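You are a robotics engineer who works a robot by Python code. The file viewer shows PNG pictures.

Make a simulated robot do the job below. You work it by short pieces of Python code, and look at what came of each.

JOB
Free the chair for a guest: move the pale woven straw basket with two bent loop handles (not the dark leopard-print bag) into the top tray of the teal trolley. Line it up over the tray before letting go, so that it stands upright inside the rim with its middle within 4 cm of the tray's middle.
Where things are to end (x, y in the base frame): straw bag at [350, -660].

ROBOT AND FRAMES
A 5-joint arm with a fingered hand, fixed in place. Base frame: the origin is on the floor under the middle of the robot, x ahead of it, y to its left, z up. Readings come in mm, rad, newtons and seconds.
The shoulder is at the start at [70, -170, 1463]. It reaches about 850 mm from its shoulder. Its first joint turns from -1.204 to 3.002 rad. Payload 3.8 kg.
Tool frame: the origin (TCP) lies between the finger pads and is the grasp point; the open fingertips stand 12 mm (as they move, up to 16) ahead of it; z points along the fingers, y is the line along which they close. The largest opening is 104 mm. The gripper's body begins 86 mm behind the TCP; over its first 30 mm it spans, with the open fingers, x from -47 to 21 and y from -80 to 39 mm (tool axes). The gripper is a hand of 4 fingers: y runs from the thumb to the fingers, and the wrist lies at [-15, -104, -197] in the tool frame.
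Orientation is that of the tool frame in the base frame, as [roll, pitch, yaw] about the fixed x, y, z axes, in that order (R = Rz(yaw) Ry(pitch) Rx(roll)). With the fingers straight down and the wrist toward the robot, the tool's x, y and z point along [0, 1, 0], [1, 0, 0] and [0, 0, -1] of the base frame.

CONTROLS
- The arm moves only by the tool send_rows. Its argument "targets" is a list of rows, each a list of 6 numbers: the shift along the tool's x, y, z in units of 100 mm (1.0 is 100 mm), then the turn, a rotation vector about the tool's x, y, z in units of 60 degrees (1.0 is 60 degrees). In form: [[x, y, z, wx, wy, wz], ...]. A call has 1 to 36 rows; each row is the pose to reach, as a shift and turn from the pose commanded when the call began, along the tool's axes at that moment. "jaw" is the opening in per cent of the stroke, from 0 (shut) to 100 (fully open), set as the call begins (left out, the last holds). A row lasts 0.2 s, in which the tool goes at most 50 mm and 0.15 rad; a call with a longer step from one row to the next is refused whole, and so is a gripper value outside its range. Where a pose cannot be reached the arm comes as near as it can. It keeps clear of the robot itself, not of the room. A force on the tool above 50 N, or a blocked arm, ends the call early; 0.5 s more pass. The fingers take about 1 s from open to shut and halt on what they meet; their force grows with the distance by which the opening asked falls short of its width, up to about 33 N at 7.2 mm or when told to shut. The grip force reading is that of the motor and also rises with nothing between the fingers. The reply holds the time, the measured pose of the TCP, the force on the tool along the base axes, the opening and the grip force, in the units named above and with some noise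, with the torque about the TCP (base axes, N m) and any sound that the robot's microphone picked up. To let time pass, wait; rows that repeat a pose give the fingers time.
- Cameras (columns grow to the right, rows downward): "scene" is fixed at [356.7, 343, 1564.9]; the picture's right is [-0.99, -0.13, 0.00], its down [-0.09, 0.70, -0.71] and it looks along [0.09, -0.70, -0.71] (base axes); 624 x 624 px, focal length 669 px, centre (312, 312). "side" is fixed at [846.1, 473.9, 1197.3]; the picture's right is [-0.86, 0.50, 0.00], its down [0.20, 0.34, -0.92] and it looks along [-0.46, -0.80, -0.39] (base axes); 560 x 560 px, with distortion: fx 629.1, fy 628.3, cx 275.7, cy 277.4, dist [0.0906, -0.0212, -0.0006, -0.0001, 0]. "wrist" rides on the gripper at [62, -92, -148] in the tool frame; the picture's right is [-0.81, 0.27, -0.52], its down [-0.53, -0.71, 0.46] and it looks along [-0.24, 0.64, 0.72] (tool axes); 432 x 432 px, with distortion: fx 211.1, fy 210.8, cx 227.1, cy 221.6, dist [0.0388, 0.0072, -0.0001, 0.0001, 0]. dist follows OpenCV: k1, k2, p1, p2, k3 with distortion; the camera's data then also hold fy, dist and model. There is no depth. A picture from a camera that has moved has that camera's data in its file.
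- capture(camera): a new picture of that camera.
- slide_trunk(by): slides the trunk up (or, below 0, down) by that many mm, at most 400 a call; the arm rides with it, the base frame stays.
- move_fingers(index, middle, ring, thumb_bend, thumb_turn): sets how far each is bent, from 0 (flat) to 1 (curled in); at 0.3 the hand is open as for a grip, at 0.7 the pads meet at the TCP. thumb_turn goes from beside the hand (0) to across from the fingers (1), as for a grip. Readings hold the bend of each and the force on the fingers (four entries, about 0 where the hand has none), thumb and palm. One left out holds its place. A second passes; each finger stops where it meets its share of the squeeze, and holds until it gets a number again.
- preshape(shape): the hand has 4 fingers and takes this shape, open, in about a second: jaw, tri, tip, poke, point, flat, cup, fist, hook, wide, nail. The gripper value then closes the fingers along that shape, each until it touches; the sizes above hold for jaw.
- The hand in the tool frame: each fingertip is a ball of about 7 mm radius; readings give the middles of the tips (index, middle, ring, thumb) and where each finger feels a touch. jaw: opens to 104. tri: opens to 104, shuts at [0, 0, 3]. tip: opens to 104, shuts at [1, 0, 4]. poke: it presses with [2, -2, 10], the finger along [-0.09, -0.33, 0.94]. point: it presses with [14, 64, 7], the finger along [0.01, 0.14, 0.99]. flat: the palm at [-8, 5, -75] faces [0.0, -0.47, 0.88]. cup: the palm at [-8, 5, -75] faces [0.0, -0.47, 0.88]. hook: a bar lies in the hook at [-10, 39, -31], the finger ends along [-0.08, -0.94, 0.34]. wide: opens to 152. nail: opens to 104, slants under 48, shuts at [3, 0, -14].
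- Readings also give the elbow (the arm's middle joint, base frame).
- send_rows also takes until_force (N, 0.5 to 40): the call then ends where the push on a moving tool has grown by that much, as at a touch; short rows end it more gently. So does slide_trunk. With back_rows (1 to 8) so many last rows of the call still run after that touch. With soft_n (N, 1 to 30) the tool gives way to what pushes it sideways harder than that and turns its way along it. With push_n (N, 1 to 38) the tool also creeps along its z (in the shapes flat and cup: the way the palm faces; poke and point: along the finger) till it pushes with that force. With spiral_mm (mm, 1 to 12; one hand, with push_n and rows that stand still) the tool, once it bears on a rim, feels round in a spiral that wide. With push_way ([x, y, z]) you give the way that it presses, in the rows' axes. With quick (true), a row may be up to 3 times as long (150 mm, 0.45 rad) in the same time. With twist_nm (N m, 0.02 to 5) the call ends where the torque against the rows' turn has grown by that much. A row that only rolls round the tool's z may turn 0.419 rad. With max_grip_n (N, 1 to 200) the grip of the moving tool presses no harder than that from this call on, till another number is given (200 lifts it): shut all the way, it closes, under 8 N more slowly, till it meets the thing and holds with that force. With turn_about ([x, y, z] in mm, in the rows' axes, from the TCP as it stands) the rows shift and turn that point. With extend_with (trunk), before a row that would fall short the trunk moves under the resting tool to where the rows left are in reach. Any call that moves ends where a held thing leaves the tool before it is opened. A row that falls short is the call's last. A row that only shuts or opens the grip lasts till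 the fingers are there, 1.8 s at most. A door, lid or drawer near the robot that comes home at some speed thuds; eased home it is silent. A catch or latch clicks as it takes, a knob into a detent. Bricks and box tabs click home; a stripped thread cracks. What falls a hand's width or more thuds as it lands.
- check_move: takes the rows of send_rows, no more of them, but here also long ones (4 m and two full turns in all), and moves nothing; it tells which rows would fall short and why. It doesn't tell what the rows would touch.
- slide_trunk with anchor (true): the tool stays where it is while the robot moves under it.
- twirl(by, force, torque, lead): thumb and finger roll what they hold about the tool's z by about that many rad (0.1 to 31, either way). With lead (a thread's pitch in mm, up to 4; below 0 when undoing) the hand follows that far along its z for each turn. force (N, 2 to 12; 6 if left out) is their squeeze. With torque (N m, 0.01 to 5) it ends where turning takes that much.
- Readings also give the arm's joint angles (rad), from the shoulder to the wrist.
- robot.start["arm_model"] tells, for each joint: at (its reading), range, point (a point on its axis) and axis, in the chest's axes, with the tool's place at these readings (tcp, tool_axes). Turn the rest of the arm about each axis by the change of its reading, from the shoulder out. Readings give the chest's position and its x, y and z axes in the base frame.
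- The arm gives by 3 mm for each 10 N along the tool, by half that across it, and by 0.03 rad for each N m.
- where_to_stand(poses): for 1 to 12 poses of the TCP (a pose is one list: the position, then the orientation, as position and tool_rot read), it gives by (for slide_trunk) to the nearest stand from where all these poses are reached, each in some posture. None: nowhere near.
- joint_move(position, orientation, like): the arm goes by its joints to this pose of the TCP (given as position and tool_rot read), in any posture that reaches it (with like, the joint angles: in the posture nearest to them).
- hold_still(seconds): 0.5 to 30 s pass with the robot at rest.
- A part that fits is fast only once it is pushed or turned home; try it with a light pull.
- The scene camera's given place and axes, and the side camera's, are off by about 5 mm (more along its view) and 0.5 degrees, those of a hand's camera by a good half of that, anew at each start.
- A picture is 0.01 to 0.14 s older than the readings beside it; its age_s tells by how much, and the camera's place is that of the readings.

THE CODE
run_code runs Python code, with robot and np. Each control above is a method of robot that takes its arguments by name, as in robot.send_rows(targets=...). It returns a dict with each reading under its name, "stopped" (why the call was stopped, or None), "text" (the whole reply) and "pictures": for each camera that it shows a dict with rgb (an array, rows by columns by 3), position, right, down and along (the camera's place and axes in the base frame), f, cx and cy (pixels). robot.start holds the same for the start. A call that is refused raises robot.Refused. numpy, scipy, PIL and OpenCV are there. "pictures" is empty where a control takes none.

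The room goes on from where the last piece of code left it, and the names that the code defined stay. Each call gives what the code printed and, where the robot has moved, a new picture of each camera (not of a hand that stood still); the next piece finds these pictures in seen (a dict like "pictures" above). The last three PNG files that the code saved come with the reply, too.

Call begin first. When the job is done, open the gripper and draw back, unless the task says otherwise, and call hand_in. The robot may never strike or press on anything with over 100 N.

Request:
begin()

```text
The code runs in /workdir/runs/start0.
time_s: 0.0
position: [239.2, -334.4, 950.5]
tool_rot: [-3.141, 0.001, 1.571]
wrist_force: [0.5, 0.1, 0.6]
wrist_torque: [-0.02, 0.01, -0.03]
width: 103.4
grip_force: 0.0
shape: jaw
bend: [0.3, 0.3, 0.3, 0.3, 0.97]
finger forces: [0.0, 0.0, 0.0, 0.0, 0.1, 0.0]
fingertips: [[6.7, 57.6, 3.4], [-10.8, 58.7, 3.6], [-27.1, 58.6, -0.4], [0.0, -59.0, 1.9]]
joint angles: [-0.925, 0.913, 0.0, 2.08, 0.0, -0.51, 0.913]
elbow: [-78.9, -436.5, 1313.6]
trunk travel left (down, up): [-916.0, 24.0]
chest position: [0.3, -2.0, 1462.5]
chest axes: [[1.0, -0.0002, 0.0], [0.0002, 1.0, 0.0002], [0.0, -0.0002, 1.0]]
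at 0 s; pictures: scene, wrist, side
```

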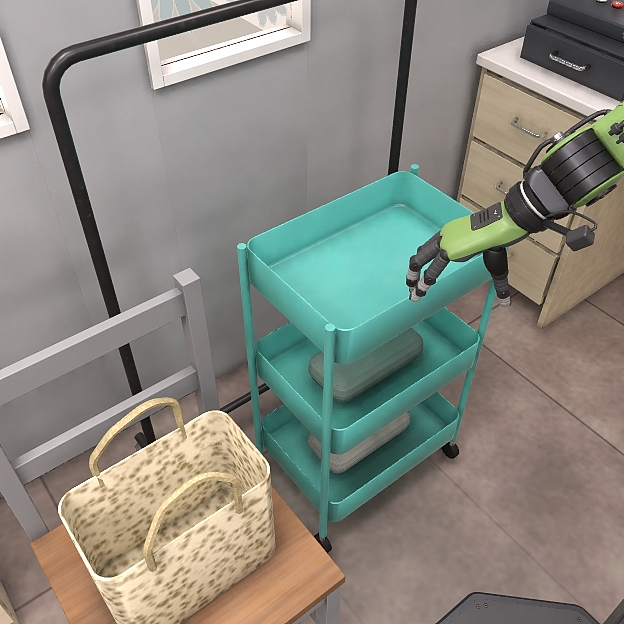

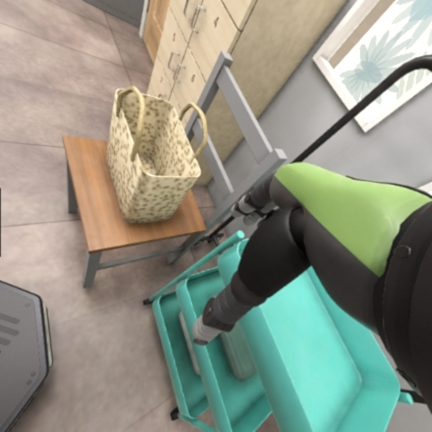

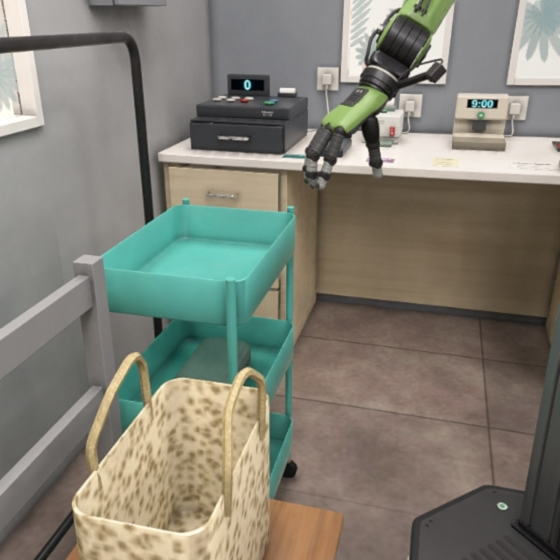

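```python
import numpy as np, cv2, json
from PIL import Image
from scipy.spatial.transform import Rotation as Rot
S=robot.start
print(S.keys())
print(S['arm_model'])
for k,p in S['pictures'].items():
    print(k,{a:(b if a!='rgb' else b.shape) for a,b in p.items()})
P0=S['pictures']
def up(p,name,box=None,s=2):
    im=Image.fromarray(p['rgb'])
    if box: im=im.crop(box)
    im=im.resize((int(im.width*s),int(im.height*s)),Image.LANCZOS); im.save(name)
up(P0['scene'],'a.png',s=2);up(P0['side'],'b.png',s=2);up(P0['wrist'],'c.png',s=2.5)
```

```text
dict_keys(['stopped', 'text', 'time_s', 'position', 'tool_rot', 'wrist_force', 'wrist_torque', 'width', 'grip_force', 'shape', 'bend', 'finger forces', 'fingertips', 'joint angles', 'elbow', 'trunk travel left (down, up)', 'chest position', 'chest axes', 'pictures', 'arm_model'])
{'at': [-0.9252, 0.91316, 0.0, 2.08113, 0.0, -0.51033, 0.91333], 'range': [[-1.15192, 2.96706], [-0.40143, 2.56563], [0.0, 0.0], [0.03491, 2.51327], [0.0, 0.0], [-2.00713, 2.00713], [-3.00197, 3.00197]], 'point': [[70.0, -100.1, 0.1], [70.0, -169.2, 0.1], [20.3, -249.8, -37.3], [-77.9, -438.0, -148.4], [-12.6, -423.4, -216.4], [134.6, -348.9, -316.1], [167.7, -348.9, -360.1]], 'axis': [[0.0, -1.0, 0.0002], [-0.6016, 0.0002, 0.7988], [0.0, 0.0, 0.0], [0.6322, -0.6111, 0.4763], [0.0, 0.0, 0.0], [0.6322, -0.6111, 0.4763], [0.6016, -0.0003, -0.7988]], 'slides': [False, False, False, False, False, False, False], 'tcp': [239.0, -334.0, -513.4], 'tool_axes': [[0.0002, 1.0, -0.0002], [1.0, -0.0002, -0.0003], [-0.0003, -0.0002, -1.0]]}
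scene {'position': array([ 356.7,  343. , 1564.9]), 'right': array([-0.9917, -0.1289,  0.    ]), 'down': array([-0.0912,  0.702 , -0.7063]), 'along': array([ 0.091 , -0.7004, -0.7079]), 'f': 669.0, 'cx': 312.0, 'cy': 312.0, 'age_s': 0.089, 'rgb': (624, 624, 3)}
wrist {'position': array([ 147.2, -273.4, 1098.3]), 'right': array([ 0.276 , -0.8103,  0.517 ]), 'down': array([-0.7134, -0.5331, -0.4548]), 'along': array([ 0.6442, -0.2433, -0.7252]), 'f': 211.1, 'cx': 227.1, 'cy': 221.6, 'fy': 210.8, 'dist': array([ 0.0388,  0.0072, -0.0001,  0.0001,  0.    ]), 'model': 'radial', 'age_s': 0.107, 'rgb': (432, 432, 3)}
side {'position': array([ 846.1,  473.9, 1197.3]), 'right': array([-0.8648,  0.5021,  0.    ]), 'down': array([ 0.1969,  0.3391, -0.9199]), 'along': array([-0.4619, -0.7956, -0.3921]), 'f': 629.1, 'cx': 275.7, 'cy': 277.4, 'fy': 628.3, 'dist': array([ 0.0906, -0.0212, -0.0006, -0.0001,  0.    ]), 'model': 'radial', 'age_s': 0.09, 'rgb': (560, 560, 3)}
at 0 s; pictures: a.png, b.png, c.png
```

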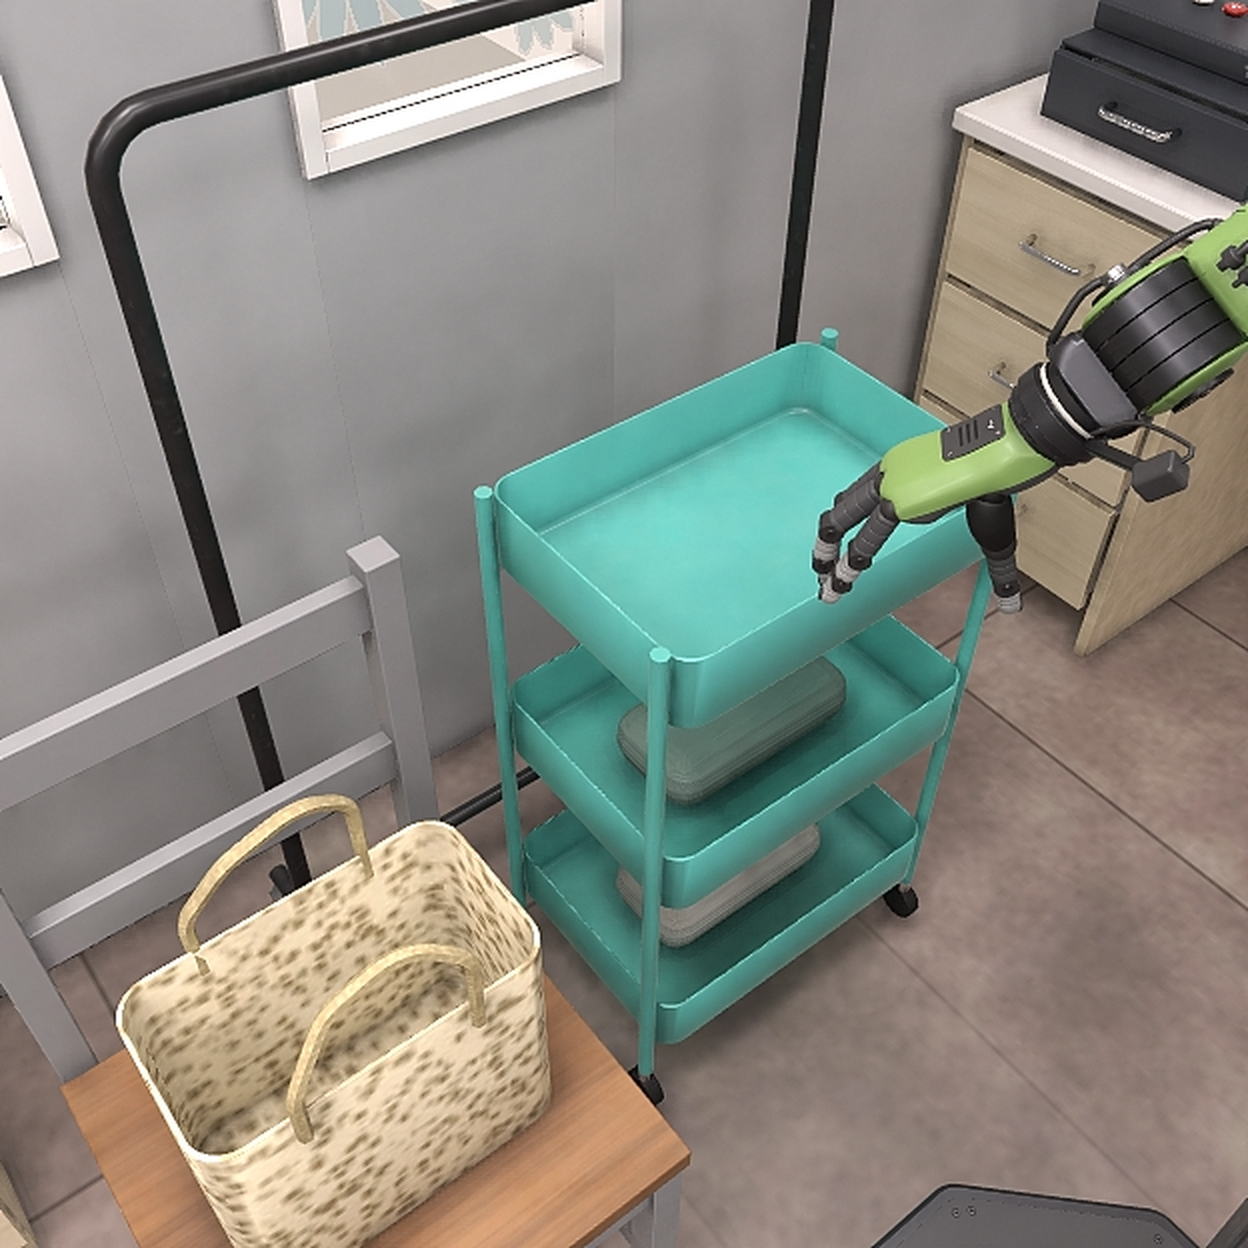

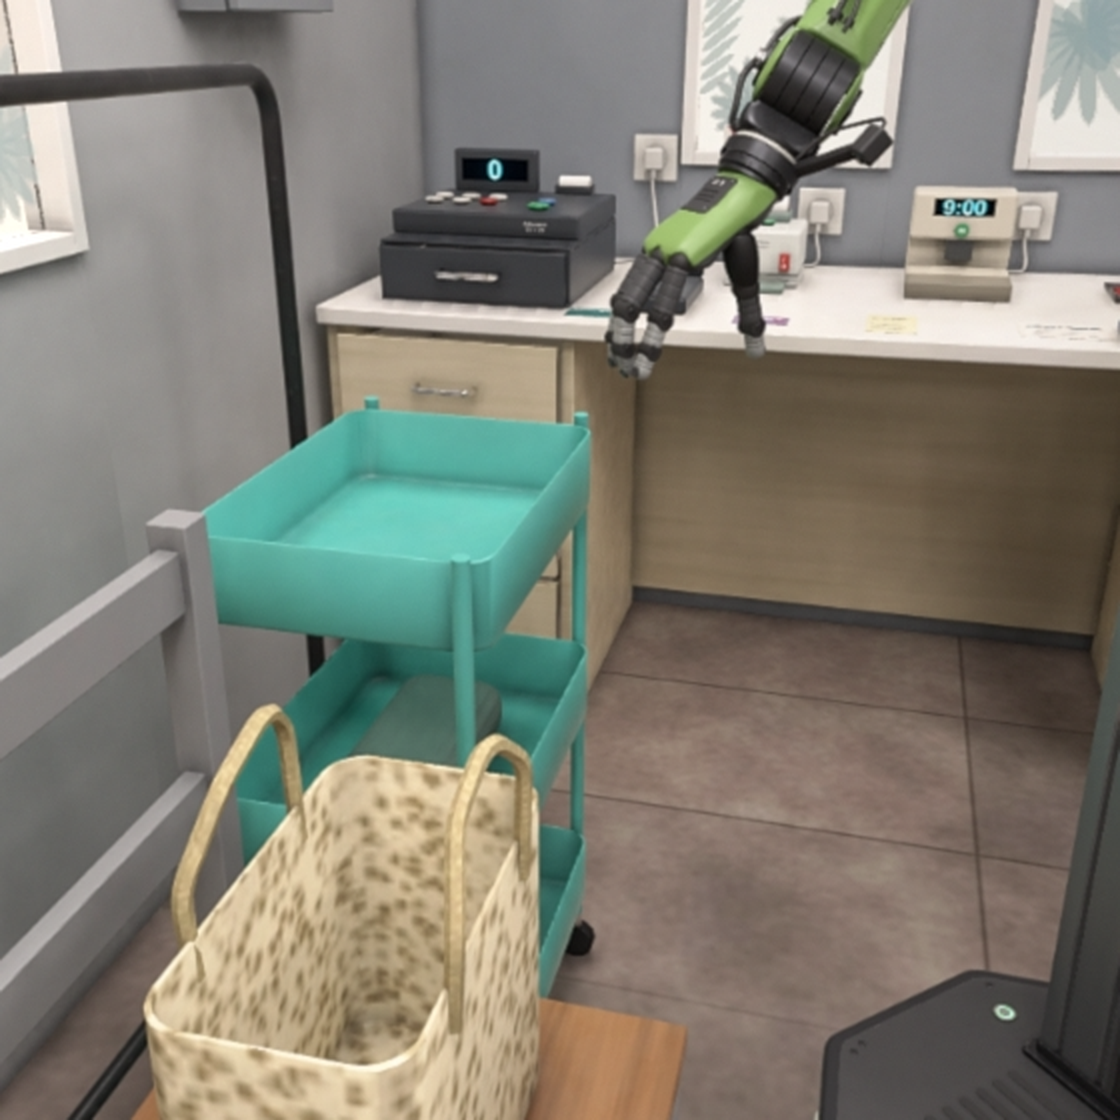

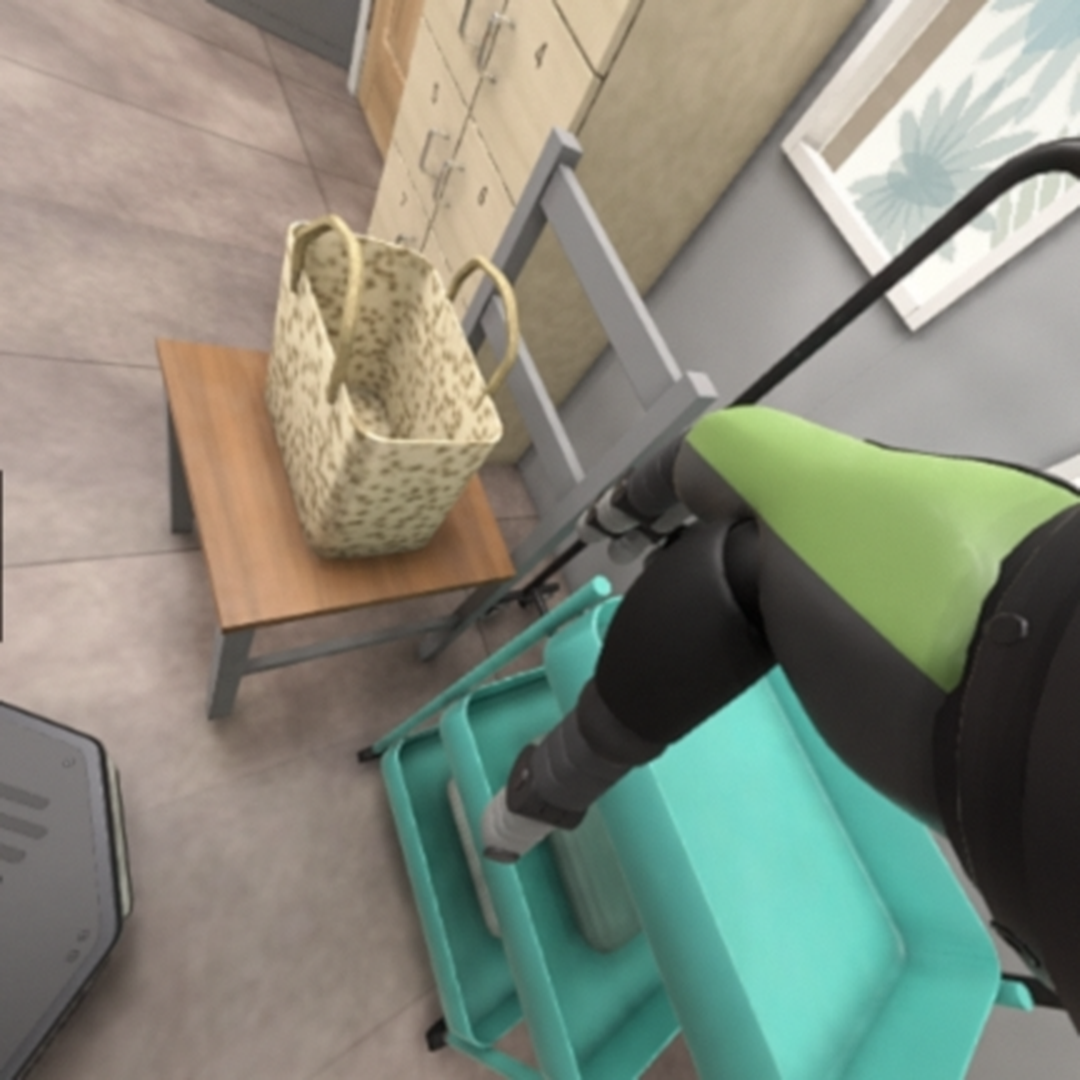

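```python
def Kd(p):
    K=np.array([[p['f'],0,p['cx']],[0,p.get('fy',p['f']),p['cy']],[0,0,1.]])
    return K,np.array(p.get('dist',np.zeros(5)),float)
def RC(p):
    M=np.array([p['right'],p['down'],p['along']],float)
    u,s,vt=np.linalg.svd(M); return u@vt
def ray(p,uv):
    K,d=Kd(p)
    n=cv2.undistortPoints(np.array([[uv]],float),K,d)[0,0]
    v=RC(p).T@np.array([n[0],n[1],1.]); return np.array(p['position'],float),v/np.linalg.norm(v)
def proj(p,X):
    K,d=Kd(p)
    X=np.atleast_2d(np.array(X,float)); Y=(X-p['position'])@RC(p).T
    return cv2.projectPoints(Y,np.zeros(3),np.zeros(3),K,d)[0][:,0]
def tri(obs):
    A=np.zeros((3,3));b=np.zeros(3)
    for p,uv in obs:
        o,v=ray(p,uv);M=np.eye(3)-np.outer(v,v);A+=M;b+=M@o
    X=np.linalg.solve(A,b)
    return X.round(1),[round(float(np.linalg.norm(proj(p,X)[0]-uv)),1) for p,uv in obs]
def atz(p,uv,z):
    o,v=ray(p,uv);return (o+v*(z-o[2])/v[2]).round(1)
sc,sd,wr=P0['scene'],P0['side'],P0['wrist']
def T(a=None,b=None,c=None):
    obs=[]
    if a: obs.append((sc,np.array(a)/2-0.5))
    if b: obs.append((sd,np.array(b)/2-0.5))
    if c: obs.append((wr,np.array(c)/2.5-0.5))
    return tri(obs)
print('post near',T((659,654),(461,558),(600,585)))
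print('post far wall',T((829,332),(371,399),(1025,995)))
print('post far room',T(None,(582,414),None) if 0 else '')
print('chair post',T((373,552),(176,518),(700,385)))
print('seat corner',T((689,1157),(686,1026),(222,628)))
print('near handle root R',T((477,1024),(524,876),(333,400)))
print('near handle root L',T((305,1140),(456,1030),(295,287)))
print('far handle root R',T((368,876),(297,815),(490,390)))
print('far handle root L',T((203,972),(197,965),(450,297)))
print('near handle top',T((410,953),(480,755),(345,228)))
print('far handle top',T((280,815),(250,730),(495,275)))
print('thumb',T((1010,603),(755,348),(502,850)))
```

```text
post near (array([ 423.6, -412.8,  776.4]), [2.9, 1.7, 1.7])
post far wall (array([ 297. , -907.9,  776.3]), [1.8, 0.5, 3.1])
post far room 
chair post (array([ 652.4, -416.5,  856.3]), [3.0, 2.3, 1.1])
seat corner (array([ 361.9, -148.6,  450.2]), [5.9, 4.4, 1.9])
near handle root R (array([ 523.2, -127.4,  673. ]), [5.0, 4.1, 3.0])
near handle root L (array([621.9, -26.3, 675.2]), [5.1, 4.6, 3.1])
far handle root R (array([ 636. , -236.3,  696.3]), [9.6, 2.5, 5.0])
far handle root L (array([ 734.3, -136.7,  693.1]), [7.9, 4.8, 5.3])
near handle top (array([561.2, -93.8, 805.6]), [6.2, 5.2, 3.3])
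far handle top (array([ 671.7, -193.4,  799.8]), [0.7, 1.0, 0.1])
thumb (array([ 181. , -336.2,  940.8]), [4.2, 2.1, 4.7])
at 0 s; pictures: none, as the robot has not moved
```

```python
from scipy.optimize import least_squares
AM=S['arm_model']; JI=[0,1,3,5,6]
q_at=np.array(AM['at'])[JI]; rng=np.array(AM['range'])[JI]
PT=np.array(AM['point'])[JI]; AX=np.array(AM['axis'])[JI]; AX/=np.linalg.norm(AX,axis=1)[:,None]
R_at=np.array(AM['tool_axes']).T; u,s,vt=np.linalg.svd(R_at); R_at=u@vt
CH=np.array([0.3,-2.0+1.6,0])
def fk(q,h,full=False):
    R=np.eye(3);t=np.zeros(3);pts=[]
    for i in range(5):
        pts.append(R@PT[i]+t)
        Ri=Rot.from_rotvec(AX[i]*(q[i]-q_at[i])).as_matrix()
        t=t+R@(PT[i]-Ri@PT[i]);R=R@Ri
    off=CH+[0,0,h]
    p=R@np.array(AM['tcp'])+t+off
    if full: return p,R@R_at,np.array(pts)+off
    return p,R@R_at
def ik(p,R,q0=None,n=12,seed=0):
    rs=np.random.RandomState(seed);sol=[]
    starts=[q0] if q0 is not None else [q_at]+[rs.uniform(rng[:,0],rng[:,1]) for _ in range(n)]
    for s in starts:
        def f(x):
            pp,RR=fk(x[:5],x[5]*500)
            return np.r_[(pp-p)/200,Rot.from_matrix(RR@R.T).as_rotvec()]
        s=np.clip(s,rng[:,0]+1e-3,rng[:,1]-1e-3)
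        r=least_squares(f,np.r_[s,(p[2]+400)/500],bounds=(np.r_[rng[:,0],-5],np.r_[rng[:,1],9]))
        if r.cost<1e-7 and not any(np.abs(r.x[:5]-x[0]).max()<0.02 for x in sol):
            sol.append((r.x[:5],r.x[5]*500))
    return sol
def Rm(rpy): return Rot.from_euler('xyz',rpy).as_matrix()
def rpy(R): return Rot.from_matrix(R).as_euler('xyz')
np.set_printoptions(suppress=True,precision=3,linewidth=160)
print(fk(q_at,1463.5,True))
print('tray rim')
for uv in [(483,493),(659,654),(829,332),(497,487),(690,660),(805,343),(650,408),(780,615),(580,578),(890,392)]:
    print(uv,atz(sc,np.array(uv)/2-.5,776 if uv in [(483,493),(659,654),(829,332)] else 765))
print(atz(sd,np.array((582,414))/2-.5,776))
print('basket rim')
for uv in [(118,1020),(130,995),(280,905),(425,822),(450,825),(495,880),(538,935),(530,960),(380,1065),(230,1157),(195,1152),(155,1090)]:
    print(uv,atz(sc,np.array(uv)/2-.5,700))
print('rack',T((115,120),(255,75) if 0 else None,(1060,155)))
for uv in [(65,1088),(689,1157)]: print(atz(sc,np.array(uv)/2-.5,450))
for uv in [(158,340),(222,628),(513,573)]: print(atz(wr,np.array(uv)/2.5-.5,450))
```

```text
(array([ 239.3, -334.4,  950.1]), array([[ 0.,  1., -0.],
       [ 1., -0., -0.],
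       [-0., -0., -1.]]), array([[  70.3, -100.5, 1463.6],
       [  70.3, -169.6, 1463.6],
       [ -77.6, -438.4, 1315.1],
       [ 134.9, -349.3, 1147.4],
       [ 168. , -349.3, 1103.4]]))
tray rim
(483, 493) [ 610.4 -591.5  776. ]
(659, 654) [ 426.3 -408.   776. ]
(829, 332) [ 299.4 -903.   776. ]
(497, 487) [ 602.7 -614.9  765. ]
(690, 660) [ 401.3 -415.   765. ]
(805, 343) [ 323.6 -895.7  765. ]
(650, 408) [ 474.4 -757.9  765. ]
(780, 615) [ 330.3 -477.3  765. ]
(580, 578) [ 506.1 -501.   765. ]
(890, 392) [ 234.3 -816.9  765. ]
[ 109.4 -726.7  776. ]
basket rim
(118, 1020) [771.8 -76.4 700. ]
(130, 995) [771.  -96.2 700. ]
(280, 905) [ 687.8 -182.9  700. ]
(425, 822) [ 597.3 -272.5  700. ]
(450, 825) [ 576.9 -272.2  700. ]
(495, 880) [ 531.2 -225.8  700. ]
(538, 935) [ 490.  -182.3  700. ]
(530, 960) [ 492.2 -160.9  700. ]
(380, 1065) [579.9 -67.3 700. ]
(230, 1157) [660.7   7.8 700. ]
(195, 1152) [684.5   7.5 700. ]
(155, 1090) [726.5 -30.  700. ]
rack (array([ 856.1, -564.6, 1126.3]), [0.9, 0.9])
[ 912.2 -129.5  450. ]
[ 364.9 -139.   450. ]
[645.  128.1 450. ]
[ 360.7 -153.2  450. ]
[ 628.8 -416.3  450. ]
at 0 s; pictures: none, as the robot has not moved
```

```python
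U=np.array([1,1,0])/2**.5; V=np.array([1,-1,0])/2**.5; Z=np.array([0,0,1.])
def W(u,v,z): return U*u+V*v+Z*z
def uvz(p): return np.array([p@U,p@V,p[2]]).round(1)
def Rg(tilt,yaw=45,lean=0):
    return Rm([np.pi,0,np.radians(yaw)])@Rot.from_euler('x',-tilt,degrees=True).as_matrix()@Rot.from_euler('y',lean,degrees=True).as_matrix()
print(Rg(20))
for tilt in [-30,-15,0,15,30,45,60]:
    print('tilt',tilt)
    for nm,p in [('pick',W(354,462,800)),('lift',W(354,462,1170)),('mid',W(70,550,1170)),('over',W(-219,638,1170))]:
        print('  ',nm,[(q.round(2),round(h)) for q,h in ik(p,Rg(tilt),n=6)])
```

```text
[[ 0.707  0.664  0.242]
 [ 0.707 -0.664 -0.242]
 [ 0.     0.342 -0.94 ]]
tilt -30
   pick []
   lift []
   mid []
   over []
tilt -15
   pick []
   lift []
   mid [(array([ 0.19,  0.27,  0.87, -0.78,  0.77]), 1861)]
   over []
tilt 0
   pick []
   lift []
   mid [(array([-0.03,  0.5 ,  2.09, -1.63,  0.91]), 1573)]
   over [(array([-1.07,  1.54,  1.56, -0.43,  2.21]), 1646)]
tilt 15
   pick []
   lift []
   mid []
   over []
tilt 30
   pick []
   lift []
   mid []
   over []
tilt 45
   pick []
   lift []
   mid []
   over [(array([ 2.05,  0.9 ,  1.54, -2.  , -0.37]), 850)]
tilt 60
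   pick []
   lift []
   mid []
   over [(array([ 2.15,  0.82,  1.48, -1.76, -0.41]), 772)]
at 0 s; pictures: none, as the robot has not moved
```

```python
# zero-config geometry
def rotv(ax,a): return Rot.from_rotvec(np.array(ax)*a).as_matrix()
Sh=PT[1].copy()
a_t=R_at.T@AX[4]; w_t=R_at.T@(PT[3]-np.array(AM['tcp']))
b0=AX[1]; n0=AX[2]-(AX[2]@b0)*b0; n0/=np.linalg.norm(n0); c0=np.cross(b0,n0)
E_loc=np.array([(PT[2]-Sh)@b0,(PT[2]-Sh)@c0]); F0=PT[3]-PT[2]; F_loc=np.array([F0@b0,F0@c0]); L2=np.linalg.norm(F_loc)
print(a_t,w_t,E_loc,F_loc,L2)
def wrap(a): return (a+np.pi)%(2*np.pi)-np.pi
def sang(a,b,ax): return np.arctan2(np.cross(a,b)@ax,a@b-(a@ax)*(b@ax))
zs=np.arange(-700,500,4.)
Yv=np.array([0,1.,0])
def fik(p,R,lim=True):
    a=R@a_t; Wp=p+R@w_t-CH; out=[]
    D=np.c_[np.full(len(zs),Wp[0]-Sh[0]),np.full(len(zs),Wp[1]-Sh[1]),zs]
    def geo(D,s1,s2):
        n=np.cross(D,a); n=s1*n/np.linalg.norm(n,axis=-1,keepdims=True)
        b=np.cross(n,Yv); b=s2*b/np.linalg.norm(b,axis=-1,keepdims=True)
        c=np.cross(b,n); E=b*E_loc[0]+c*E_loc[1]
        return n,b,c,E,np.linalg.norm(D-E,axis=-1)-L2
    for s1 in (1,-1):
        for s2 in (1,-1):
            r=geo(D,s1,s2)[4]
            for i in np.where((r[:-1]*r[1:]<0)&(np.abs(r[:-1]-r[1:])<60))[0]:
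                d=D[i]+(D[i+1]-D[i])*r[i]/(r[i]-r[i+1])
                n,b,c,E,rr=geo(d,s1,s2)
                if abs(rr)>2: continue
                d1=sang(b0,b,AX[0]);R1=rotv(AX[0],d1)
                d2=sang(R1@n0,n,b);R2=rotv(b,d2)@R1
                d3=sang(R2@F0,d-E,n);R3=rotv(n,d3)@R2
                d4=sang(R3@AX[4],a,n);R4=rotv(n,d4)@R3
                d5=sang(R4@R_at[:,0],R[:,0],a)
                q=wrap(q_at+[d1,d2,d3,d4,d5])
                m=np.minimum(q-rng[:,0],rng[:,1]-q).min()
                if m>0 or not lim: out.append((q,Wp[2]-d[2],m))
    return out
print(fik(W(70,550,1170),Rg(0)))
def table(p,yaw,tilts,leans):
    print('      '+' '.join('%11d'%l for l in leans))
    for t in tilts:
        row=[]
        for l in leans:
            s=sorted(fik(p,Rg(t,yaw,l)),key=lambda x:-x[1])
            row.append('%11s'%('/'.join('%d'%(p[2]-x[1]+1487) for x in s) or '-'))
        print('%5d '%t+' '.join(row))
tl=range(-75,91,15);ln=range(-75,76,15)
for yaw,vp in [(45,0),(225,0)]:
    print('yaw',yaw,'near handle pick (max TCP z)');table(W(354,462,800),yaw,tl,ln)
    print('yaw',yaw,'near handle place');table(W(-219,638,800),yaw,tl,ln)
```

```text
[-0.     0.602  0.799] [ -14.96  -104.456 -197.266] [ -29.699 -339.556] [-261.78   112.647] 284.9883322585726
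[(array([-0.031,  0.497,  2.094, -1.627,  0.913]), np.float64(1572.7319382582334), np.float64(0.38017746424144594))]
yaw 45 near handle pick (max TCP z)
              -75         -60         -45         -30         -15           0          15          30          45          60          75
  -75           -           -           -           -           -           -           -           -           -           -           -
  -60           -           -           -           -           -           -           -           -           -           -           -
  -45           -           -           -           -           -           -           -           -           -           -           -
  -30           -           -           -           -           -           -           -           -           -           -           -
  -15           -           -           -           -           -           -           -           -        1080           -           -
    0           -           -           -           -           -           -           -           -           -        1141        1428
   15           -           -           -           -           -           -           -           -           -           -   1438/1840
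   30           -           -           -           -           -           -           -           -           -           -   1532/1839
   45           -           -           -           -           -           -           -           -           -   1011/1358           -
   60           -           -           -           -           -           -           -           -           -        1497           -
   75           -           -           -           -           -           -           -           -        1122   1678/1978           -
   90           -           -           -           -           -           -           -        1220           -           -           -
yaw 45 near handle place
              -75         -60         -45         -30         -15           0          15          30          45          60          75
  -75           -           -           -           -           -           -           -           -           -        1303        1219
  -60           -        1084        1023           -           -           -           -           -           -        1207        1172
  -45           -        1058         941           -           -           -           -           -           -           -           -
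  -30           -        1083         926           -           -           -           -        1074        1095        1107        1108
  -15           -        1134         988         840           -           -        1021        1036        1052        1070        1088
    0           -        1191        1073         964           -        1010         991         988        1006        1039        1081
   15           -        1242        1147        1083           -           -         846         909         966   1028/1837   1096/1858
   30           -           -        1196           -           -           -           -           -    977/1867        1051           -
   45           -           -        1673        1714        1759        1806        1857        1906           -        1916        1891
   60           -        1705        1719        1761        1823        1885        1945        1985        1970        1930        1877
   75           -        1775        1782        1800        1890        1976           -        2038        1985        1917        1853
   90           -        1853        1871        1870        1960           -           -        2027        1957        1893        1822
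yaw 225 near handle pick (max TCP z)
              -75         -60         -45         -30         -15           0          15          30          45          60          75
  -75           -           -           -           -           -           -           -           -           -           -           -
  -60           -           -           -           -           -           -           -           -           -           -           -
  -45           -           -           -           -           -           -           -           -           -           -           -
  -30           -           -           -           -           -           -           -           -           -           -           -
  -15           -           -           -           -           -           -           -           -           -           -           -
    0           -           -           -           -           -           -           -           -           -           -           -
   15           -           -           -           -           -           -           -           -           -           -           -
   30           -           -           -           -           -           -           -           -           -           -           -
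   45           -           -           -           -           -           -           -           -           -           -           -
   60           -           -           -           -           -           -           -           -           -           -           -
   75           -           -           -           -           -           -           -           -           -           -           -
   90           -           -           -           -           -           -           -           -           -           -           -
yaw 225 near handle place
              -75         -60         -45         -30         -15           0          15          30          45          60          75
  -75        1141        1073        1024         993         988        1034         935         976        1022        1083           -
  -60        1180        1098        1044        1015        1010           -           -         837         931        1038           -
  -45        1239        1137        1070           -           -           -           -           -         899        1035           -
  -30           -        1201           -           -           -           -           -           -         940           -           -
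  -15           -           -           -           -           -           -           -           -        1016           -           -
    0           -           -           -           -           -           -           -        1075           -           -           -
   15           -           -           -           -           -           -           -           -           -           -           -
   30           -           -           -           -           -           -           -           -           -           -           -
   45           -           -           -           -           -           -           -           -           -           -           -
   60           -           -           -           -           -           -           -           -           -           -           -
   75           -           -           -           -           -           -           -           -           -           -           -
   90           -           -           -           -           -           -           -           -           -           -           -
at 0 s; pictures: none, as the robot has not moved
```

```python
tl=range(-75,91,15);ln=range(-15,91,10)
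for nm,du,dv in [('far mid',0,78),('near mid',0,-78),('far -50',-50,78)]:
    print(nm,'pick (max TCP z)');table(W(354+du,537+dv,800),45,tl,ln)
    print(nm,'place');table(W(-219+du,714+dv,800),45,tl,ln)
```

```text
1248/1627   1315/1604   1402/1561           -
   30        1669        1698    959/1723    995/1740   1048/1747   1100/1736   1158/1716   1226/1690   1309/1646   1429/1566           -
   45        1737        1776        1806        1825        1824   1102/1800   1164/1772   1241/1724   1338/1656           -           -
   60        1804        1857        1894        1905        1882        1848        1792   1289/1727   1400/1636           -           -
   75        1864        1947        1976        1954        1896        1836        1778   1359/1707           -           -           -
   90           - 1827/1979/2026        1854        1858        1840        1806        1753   1458/1660           -           -           -
near mid pick (max TCP z)
              -15          -5           5          15          25          35          45          55          65          75          85
  -75           -           -           -           -           -           -           -           -           -           -           -
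  -60           -           -           -           -           -           -           -           -           -           -           -
  -45           -        1024           -           -           -           -           -           -           -           -           -
  -30           -           -           -           -           -           -           -           -           -           -           -
  -15           -           -           -           -           -           -        1060        1339           -           -           -
    0           -           -           -           -           -           -           -           -        1253        1412   1546/1672
   15           -           -           -           -           -           -           -           -    894/1231   1429/1858           -
   30           -           -           -           -           -           -           -           -    928/1324   1520/1862           -
   45           -           -           -           -           -           -           -           -        1443           -           -
   60           -           -           -           -           -           -           -        1027   1584/2007           -           -
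   75           -           -           -           -           -           -        1115        1573           -           -           -
   90           -           -           -           -           -        1149           -           -           -           -           -
near mid place
              -15          -5           5          15          25          35          45          55          65          75          85
  -75           -           -           -           -           -           -           -        1346        1264        1215        1172
  -60           -           -           -           -           -           -           -        1213        1193        1169        1142
  -45           -           -           -           -           -           -           -           -           -           -           -
  -30           -           -           -           -           -        1080        1093        1102        1106        1106        1102
  -15           -           -           -        1020        1029        1039        1050        1062        1074        1085        1097
    0           -           -        1003         990         985         990        1004        1025   1050/1801        1079   1110/1858
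   15           -           -           -         843         887         925         964   1005/1829        1049   1095/1860   1141/1882
   30           -           -           -           -           -        1843    976/1868        1024           -           -           -
   45           -           -        1823        1857        1891        1918           -        1919        1912        1893        1871
   60        1822        1864        1905        1945        1977           -        1971        1949        1915        1879        1845
   75        1890        1949        2001           -           -        2028        1987        1941        1898        1855        1812
   90        1960        2052           -           -        2059        2004        1959        1916        1873        1825        1770
far -50 pick (max TCP z)
              -15          -5           5          15          25          35          45          55          65          75          85
  -75           -           -           -           -           -           -           -           -           -           -           -
  -60           -           -           -           -           -           -           -           -           -           -           -
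  -45           -           -           -           -           -           -           -           -           -           -           -
  -30           -           -           -           -           -           -           -           -           -           -           -
  -15           -           -           -        1046           -           -           -           -           -           -           -
    0           -           -           -           -           -           -        1832           -           -           -           -
   15           -           -           -           -           -           -   1155/1760           -           -           -           -
   30           -           -           -           -           -           -   1464/1611    944/1224           -           -           -
   45           -           -           -           -           -           -           -        1368           -           -           -
   60           -           -           -           -           -           -           -   1021/1430           -           -           -
   75           -           -           -           -           -           -   1653/1990   1136/1439           -           -           -
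   90           -           -           -           -           -           -   1102/1581           -           -           -           -
far -50 place
              -15          -5           5          15          25          35          45          55          65          75          85
  -75           -           -           -           -           -           -           -           -           -           -           -
  -60           -           -           -           -           -           -           -           -           -           -           -
  -45           -           -           -           -           -           -           -           -           -           -           -
  -30           -           -           -           -           -           -           -           -           -           -           -
  -15        1414        1408        1376           -           -           -           -           -           -           -           -
    0        1519        1526   1133/1528   1164/1523   1203/1504   1257/1461   1373/1386           -           -           -           -
   15        1601   1115/1614   1116/1623   1123/1626   1145/1620   1184/1598   1244/1562   1335/1517           -           -           -
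   30        1677        1696    983/1709   1028/1716   1080/1710   1138/1687   1209/1651   1303/1605           -           -           -
   45        1751        1778        1796        1801        1788   1148/1753   1223/1716   1322/1651           -           -           -
   60        1825        1863        1883        1877        1846        1806        1746   1379/1660           -           -           -
   75        1903        1954        1950        1922        1869        1810        1741   1475/1624           -           -           -
   90 1838/1944/2004        1856        1876        1863        1834        1786        1709           -           -           -           -
at 0 s; pictures: none, as the robot has not moved
```

```python
up(sc,'a.png',(40,380,300,624),4.5);up(sd,'b.png',(50,330,300,560),4.5);up(wr,'c.png',(90,70,230,240),6.5)
```

```text
at 0 s; pictures: a.png, b.png, c.png
```

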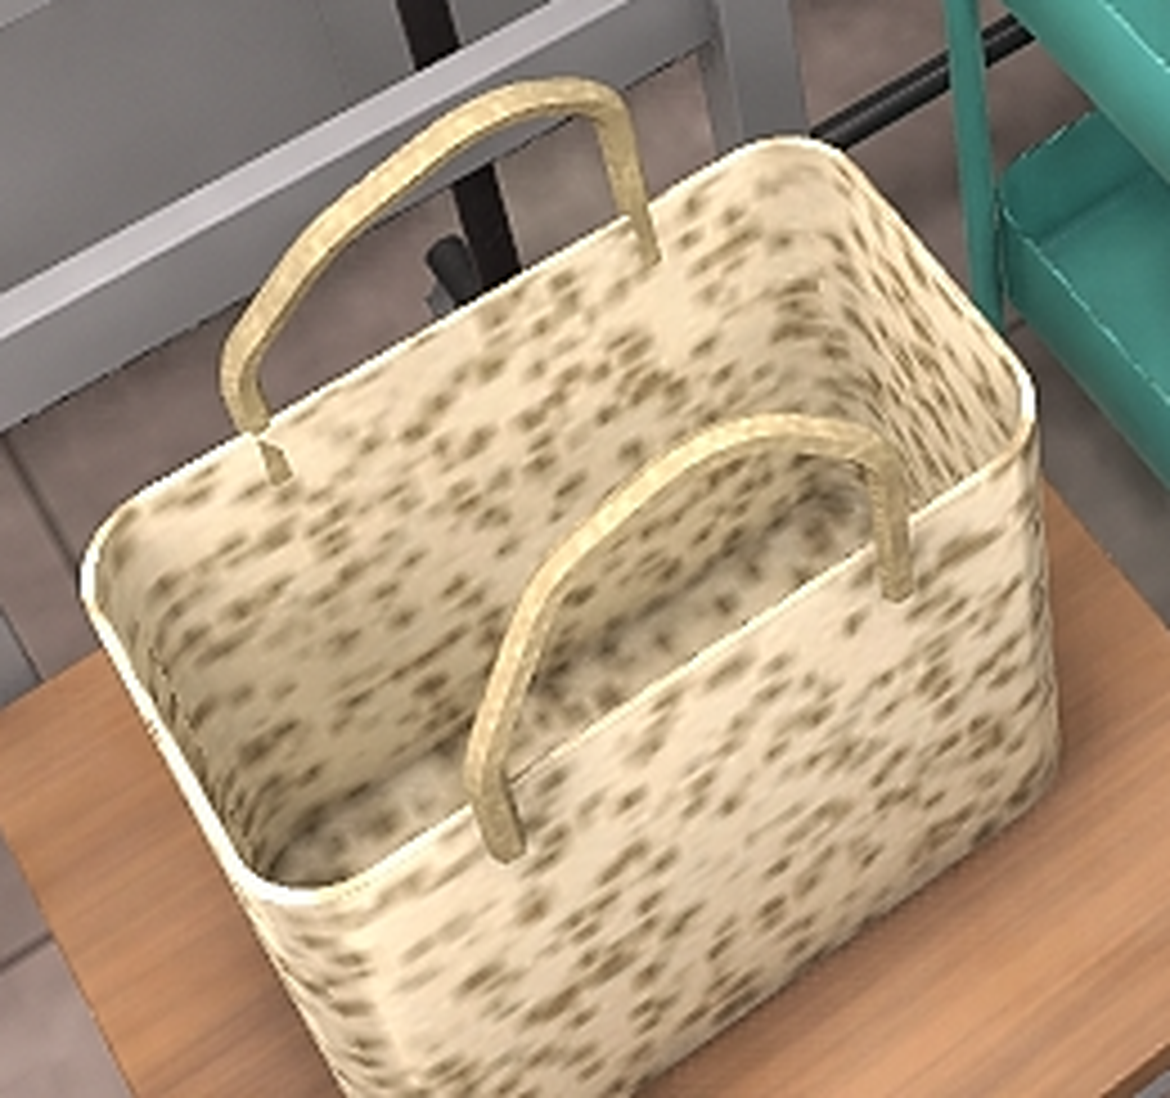

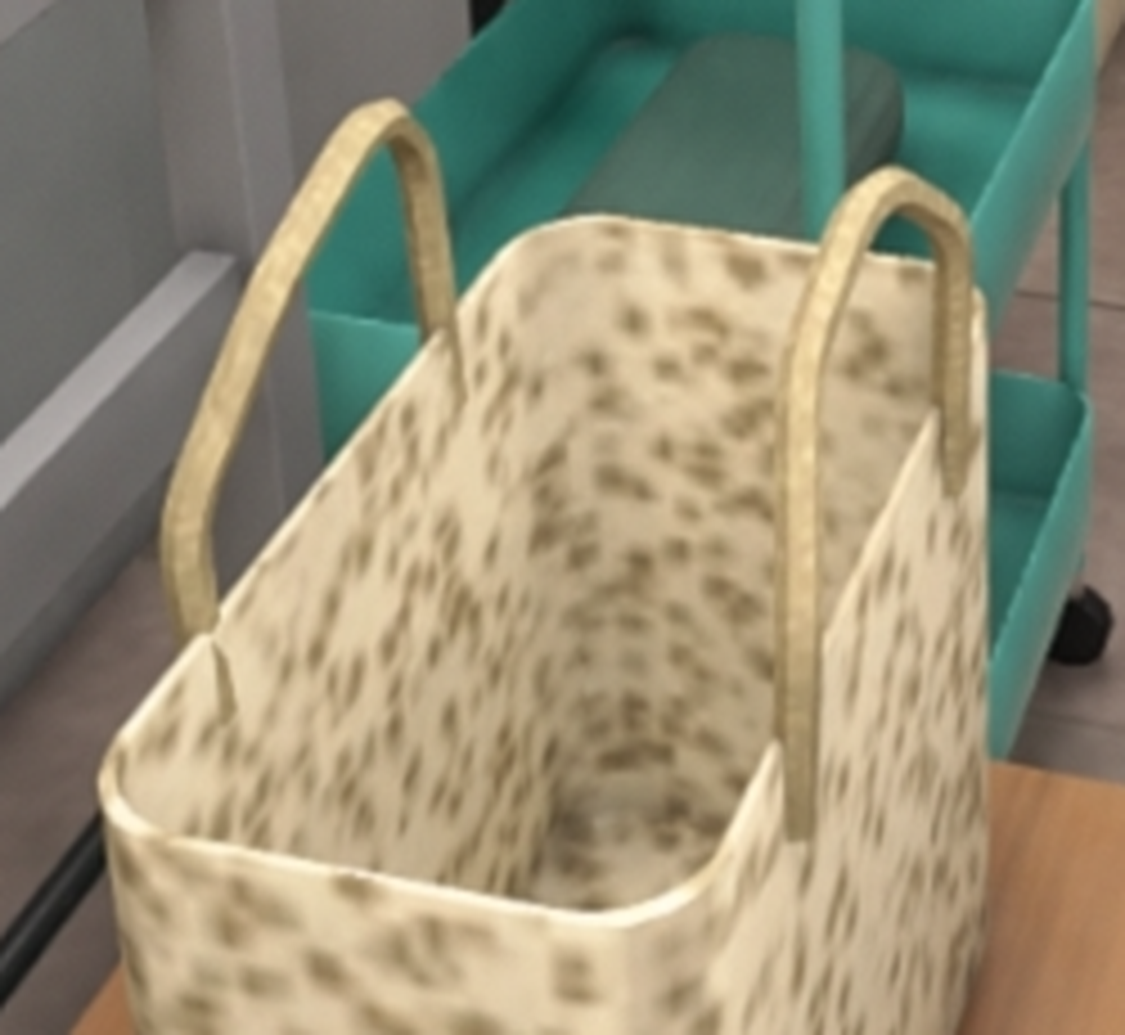

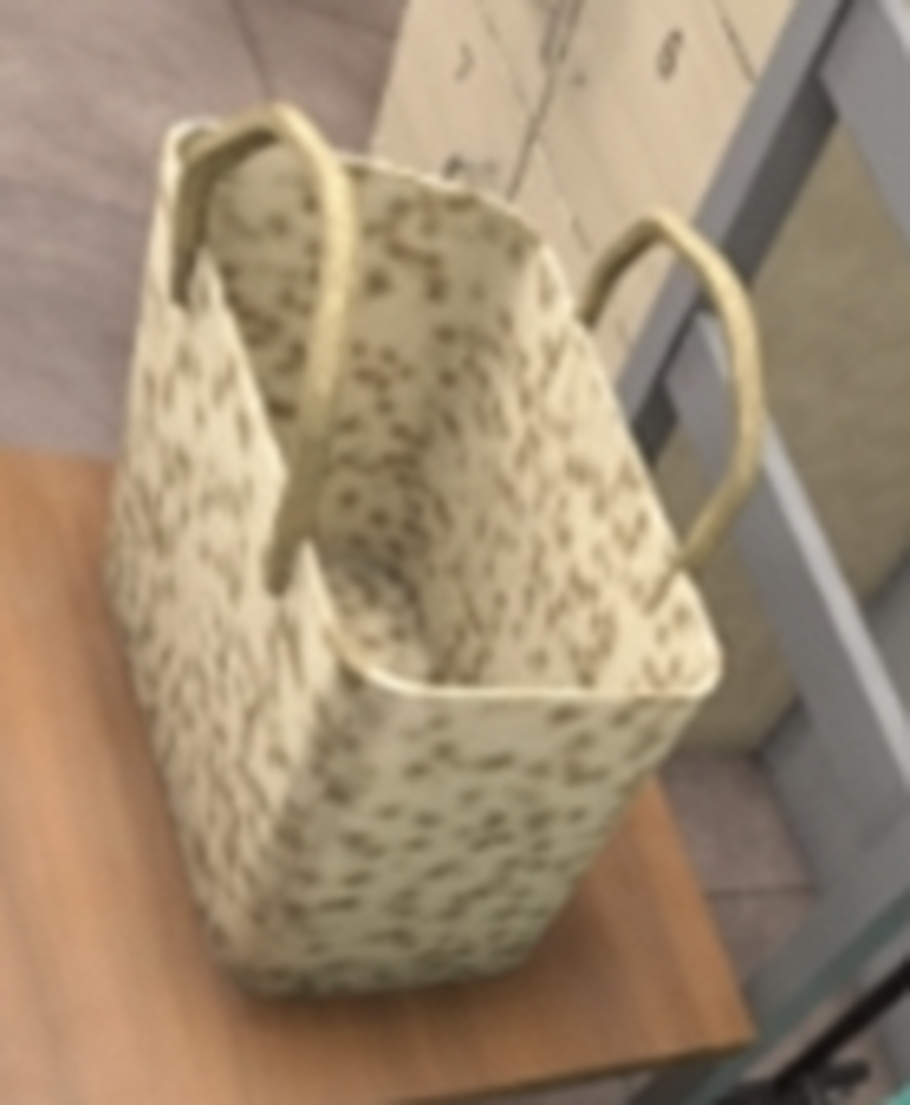

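```python
def A(x,y): return np.array([40+x/4.5-.5,380+y/4.5-.5])
def B(x,y): return np.array([50+x/4.5-.5,330+y/4.5-.5])
def C(x,y): return np.array([90+x/6.5-.5,70+y/6.5-.5])
a2=lambda x,y:np.array([x,y])/2-.5
c2=lambda x,y:np.array([x,y])/2.5-.5
cams={'sc':sc,'sd':sd,'wr':wr}
obs={'postN':{'sc':a2(659,654),'sd':a2(461,558),'wr':c2(600,585)},
'postF':{'sc':a2(829,332),'sd':a2(371,399),'wr':c2(1025,995)},
'chairP':{'sc':a2(373,552),'sd':a2(176,518),'wr':c2(700,385)},
'seatC':{'sc':a2(689,1157),'sd':a2(686,1026),'wr':c2(222,628)},
'nR':{'sc':A(900,598),'sd':B(953,494),'wr':C(277,592)},
'nL':{'sc':A(511,857),'sd':B(799,839),'wr':C(180,302)},
'fR':{'sc':A(651,264),'sd':B(464,400),'wr':C(648,610)},
'fL':{'sc':A(283,481),'sd':B(229,720)},
'frame1':{'sc':a2(308,179),'wr':c2(913,331)},
'frame2':{'sc':a2(620,81),'sd':a2(88,250)},
'desk':{'sc':a2(954,108),'sd':a2(317,308)},
}
known={}
def adj(p,d):
    q=dict(p);M=RC(p)@rotv(d[3:],1).T
    q['position']=np.array(p['position'])+d[:3];q['right'],q['down'],q['along']=M;return q
def BA(cams,obs,verbose=True):
    names=list(obs);cn=list(cams)
    X0=np.array([tri([(cams[c],uv) for c,uv in obs[n].items()])[0] for n in names])
    def f(x):
        r=[];cc={}
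        for i,c in enumerate(cn):
            d=x[6*i:6*i+6];s=1 if c in('sc','sd') else .55
            cc[c]=adj(cams[c],d*[1,1,1,.001,.001,.001]);r+=list(d[:3]/(5*s))+list(d[3:]/(8*s))
        X=x[6*len(cn):].reshape(-1,3)
        for n,P in zip(names,X):
            for c,uv in obs[n].items(): r+=list((proj(cc[c],P)[0]-uv)/0.7)
        f.cc=cc;return np.array(r)
    r=least_squares(f,np.r_[np.zeros(6*len(cn)),X0.ravel()],loss='soft_l1');f(r.x)
    X=r.x[6*len(cn):].reshape(-1,3)
    if verbose:
        print(r.x[:6*len(cn)].reshape(-1,6).round(1))
        for n,P in zip(names,X): print(n,P.round(0),uvz(P),[round(float(np.linalg.norm(proj(f.cc[c],P)[0]-uv)),1) for c,uv in obs[n].items()])
    return f.cc,dict(zip(names,X))
cc,PX=BA(cams,obs)
def atv(p,uv,v):
    o,d=ray(p,uv);return uvz(o+d*(v-o@V)/(d@V))
farS=[(630,190),(612,110),(590,97),(550,92),(510,100),(450,133),(380,188),(310,255),(250,335),(238,375),(252,420)]
farB=[(435,300),(420,170),(390,118),(350,145),(300,230),(240,360),(190,500),(188,560),(198,620)]
farC=[(700,555),(745,465),(748,390),(735,310),(700,255),(655,220),(620,260),(590,315)]
for v in (612,620):
  print(v)
  for nm,L,F in(('sc',farS,A),('sd',farB,B),('wr',farC,C)): print(nm,[tuple(atv(cc[nm],F(*x),v)[[0,2]].round().astype(int).tolist()) for x in L])
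```

```text
[[10.  -7.7 -6.5 -6.3 11.4  0.3]
 [ 2.4  2.4  2.9  2.3  1.3  7.1]
 [-2.9  0.6  0.4 -0.1 -5.6  1.2]]
postN [ 427. -418.  776.] [  6.4 597.  776.2] [0.4, 0.2, 0.6]
postF [ 300. -930.  770.] [-445.3  869.3  770. ] [0.3, 0.2, 0.4]
chairP [ 656. -420.  856.] [167.2 760.9 856.4] [0.1, 0.1, 0.1]
seatC [ 362. -153.  453.] [148.3 364.2 453.5] [1.2, 1.3, 0.7]
nR [ 522. -131.  671.] [276.9 461.9 670.9] [0.3, 0.0, 0.9]
nL [621. -31. 671.] [417.1 460.7 671.4] [0.4, 0.4, 1.3]
fR [ 633. -242.  675.] [277.1 618.8 674.8] [0.2, 0.1, 0.3]
fL [ 732. -144.  671.] [415.9 619.1 671.4] [0.1, 0.1]
frame1 [ 744. -638. 1051.] [  75.3  977.5 1050.9] [1.2, 49.1]
frame2 [  559. -1154.   932.] [-420.8 1211.6  931.7] [0.3, 0.3]
desk [  133. -1585.   742.] [-1026.9  1214.3   741.6] [0.5, 0.6]
612
sc [(282, 729), (282, 773), (288, 785), (300, 797), (314, 803), (334, 803), (360, 795), (386, 782), (410, 761), (418, 746), (419, 721)]
sd [(302, 728), (304, 773), (318, 798), (340, 803), (369, 794), (403, 776), (431, 754), (435, 739), (434, 720)]
wr [(258, 731), (262, 777), (282, 795), (310, 806), (343, 802), (378, 787), (389, 759), (393, 727)]
620
sc [(279, 718), (279, 762), (285, 774), (298, 787), (311, 793), (332, 792), (358, 785), (384, 772), (409, 750), (417, 735), (418, 710)]
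sd [(287, 718), (289, 764), (304, 789), (327, 794), (356, 784), (391, 766), (420, 744), (424, 728), (422, 709)]
wr [(267, 722), (271, 769), (291, 787), (320, 799), (354, 794), (390, 779), (401, 750), (406, 718)]
at 0 s; pictures: none, as the robot has not moved
```

```python
obs.pop('frame1')
cc,PX=BA(cams,obs)
from scipy.interpolate import splprep,splev
def dense(L,F):
    P=np.array([F(*x) for x in L]);t,_=splprep(P.T,s=0,k=2);return np.array(splev(np.linspace(0,1,150),t)).T
nearS=[(893,540),(887,470),(870,445),(830,432),(780,428),(730,440),(670,478),(600,530),(550,582),(515,665),(487,750),(487,785),(500,825)]
nearB=[(953,420),(953,260),(935,215),(895,185),(860,215),(825,290),(800,380),(798,550),(799,750)]
nearC=[(292,540),(315,430),(333,310),(337,200),(312,150),(280,117),(235,135),(198,165),(188,240)]
def curve(LS,LB,LC):
    ds=[dense(LS,A),dense(LB,B),dense(LC,C)];cs=[cc['sc'],cc['sd'],cc['wr']]
    for uv in ds[0][::10]:
        o,d=ray(cs[0],uv);ts=np.arange(800,1300,1.);X=o+ts[:,None]*d
        e=[np.linalg.norm(proj(c,X)[:,None]-D[None],axis=2).min(1) for c,D in zip(cs[1:],ds[1:])]
        i=np.argmin(e[0]**2+e[1]**2*3);print(uvz(X[i]),round(e[0][i],1),round(e[1][i],1))
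curve(farS,farB,farC);print();curve(nearS,nearB,nearC)
```

```text
[[ 1.1 -8.2 -4.7 -4.6  4.1 -0.3]
 [ 3.3  2.7  2.8 -0.  -0.3  1.5]
 [-1.3  0.6  0.3  0.  -0.8  1.2]]
postN [ 423. -416.  778.] [  5.2 593.5 777.8] [0.4, 0.1, 0.3]
postF [ 297. -918.  775.] [-439.2  859.2  775.1] [0.1, 0.2, 0.2]
chairP [ 652. -420.  858.] [164.2 758.5 857.5] [0.3, 0.1, 0.9]
seatC [ 361. -152.  453.] [147.7 363.  453.2] [1.4, 1.0, 0.8]
nR [ 520. -131.  671.] [275.1 460.6 670.7] [0.3, 0.1, 1.0]
nL [619. -32. 671.] [415.4 460.1 670.9] [0.4, 0.3, 1.1]
fR [ 631. -242.  675.] [275.  617.5 675.4] [0.3, 0.2, 0.3]
fL [ 730. -144.  672.] [414.3 618.4 672.4] [0.2, 0.2]
frame2 [  553. -1145.   936.] [-418.8 1200.7  936.1] [0.3, 0.3]
desk [  132. -1555.   751.] [-1006.2  1192.8   750.9] [0.5, 0.6]
[274.4 624.6 710.5] 0.2 0.9
[270.2 624.8 734.4] 0.3 0.2
[274.8 625.  756.3] 0.3 0.1
[287.2 622.6 777. ] 0.4 0.2
[301.6 620.9 788.8] 0.4 0.2
[312.1 631.3 779. ] 0.2 0.1
[330.3 612.5 801.6] 0.4 0.0
[342.7 612.4 798.9] 1.1 0.2
[354.7 612.1 795.2] 1.1 0.3
[366.7 610.7 792.1] 1.1 0.2
[378.  611.9 785. ] 0.9 0.0
[388.6 615.4 773.6] 0.5 0.1
[398.7 620.6 758.6] 0.0 0.3
[407.9 625.  740.8] 0.2 0.3
[414.8 624.9 724. ] 0.8 0.7

[274.2 461.1 704.7] 1.5 0.5
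[272.2 459.7 734.7] 1.0 0.2
[276.7 461.1 762.3] 0.7 0.5
[289.6 463.7 780.4] 0.8 0.3
[303.5 466.1 792.6] 0.3 0.4
[316.3 471.6 791.6] 0.4 0.1
[333.9 461.  809.9] 0.3 0.2
[345.8 464.9 801.6] 2.2 0.4
[358.2 466.9 795.8] 1.4 0.4
[370.4 467.8 789.7] 0.8 0.2
[381.4 467.2 780.7] 1.2 0.3
[390.5 465.2 767.9] 1.6 0.6
[399.8 462.3 756. ] 1.1 0.1
[408.7 460.  742.4] 0.6 0.1
[414.5 458.  722.5] 0.6 0.4
at 0 s; pictures: none, as the robot has not moved
```

```python
lamT=[-30,-15,0,15,30,45,60];uT=[378,358,338,322,305,290,279];zT=[785,795,799,797,791,780,765]
Cb=W(346,539,450); Ct=np.array([350,-660,450.])
def grasp(lam,phi,vh=615,mis=0):
    R=Rg(0,45,lam)@rotv([1,0,0],-np.radians(phi))@rotv([0,0,1],np.radians(mis))
    P=W(np.interp(lam,lamT,uT),vh,np.interp(lam,lamT,zT))
    return P-R@np.array([-5,0,-4.]),R
def moved(p,R,c,yaw):
    Rz=rotv(Z,np.radians(yaw));return c+Rz@(p-Cb),Rz@R
def lifts(p,R): return '/'.join('%d'%(1487-x[1]) for x in sorted(fik(p,R),key=lambda x:-x[1]) if x[1]>540) or '-'
for vh in (615,):
  print('vh',vh,'possible lift at pick | place yaw 0,-20,-40')
  for lam in (0,10,20,30,40,50):
    for phi in (-40,-30,-20,-10,0,10,20,30):
        p,R=grasp(lam,phi,vh);a=lifts(p,R)
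        if a!='-': print(lam,phi,a,'|',[lifts(*moved(p,R,Ct,y)) for y in (0,-20,-40)])
```

```text
vh 615 possible lift at pick | place yaw 0,-20,-40
20 -10 242 | ['431/636', '343/728', '757']
30 -10 946 | ['-', '367/746', '800']
30 0 388 | ['419/728', '326/812', '283/832']
50 10 928 | ['452', '283/924', '944']
at 0 s; pictures: none, as the robot has not moved
```

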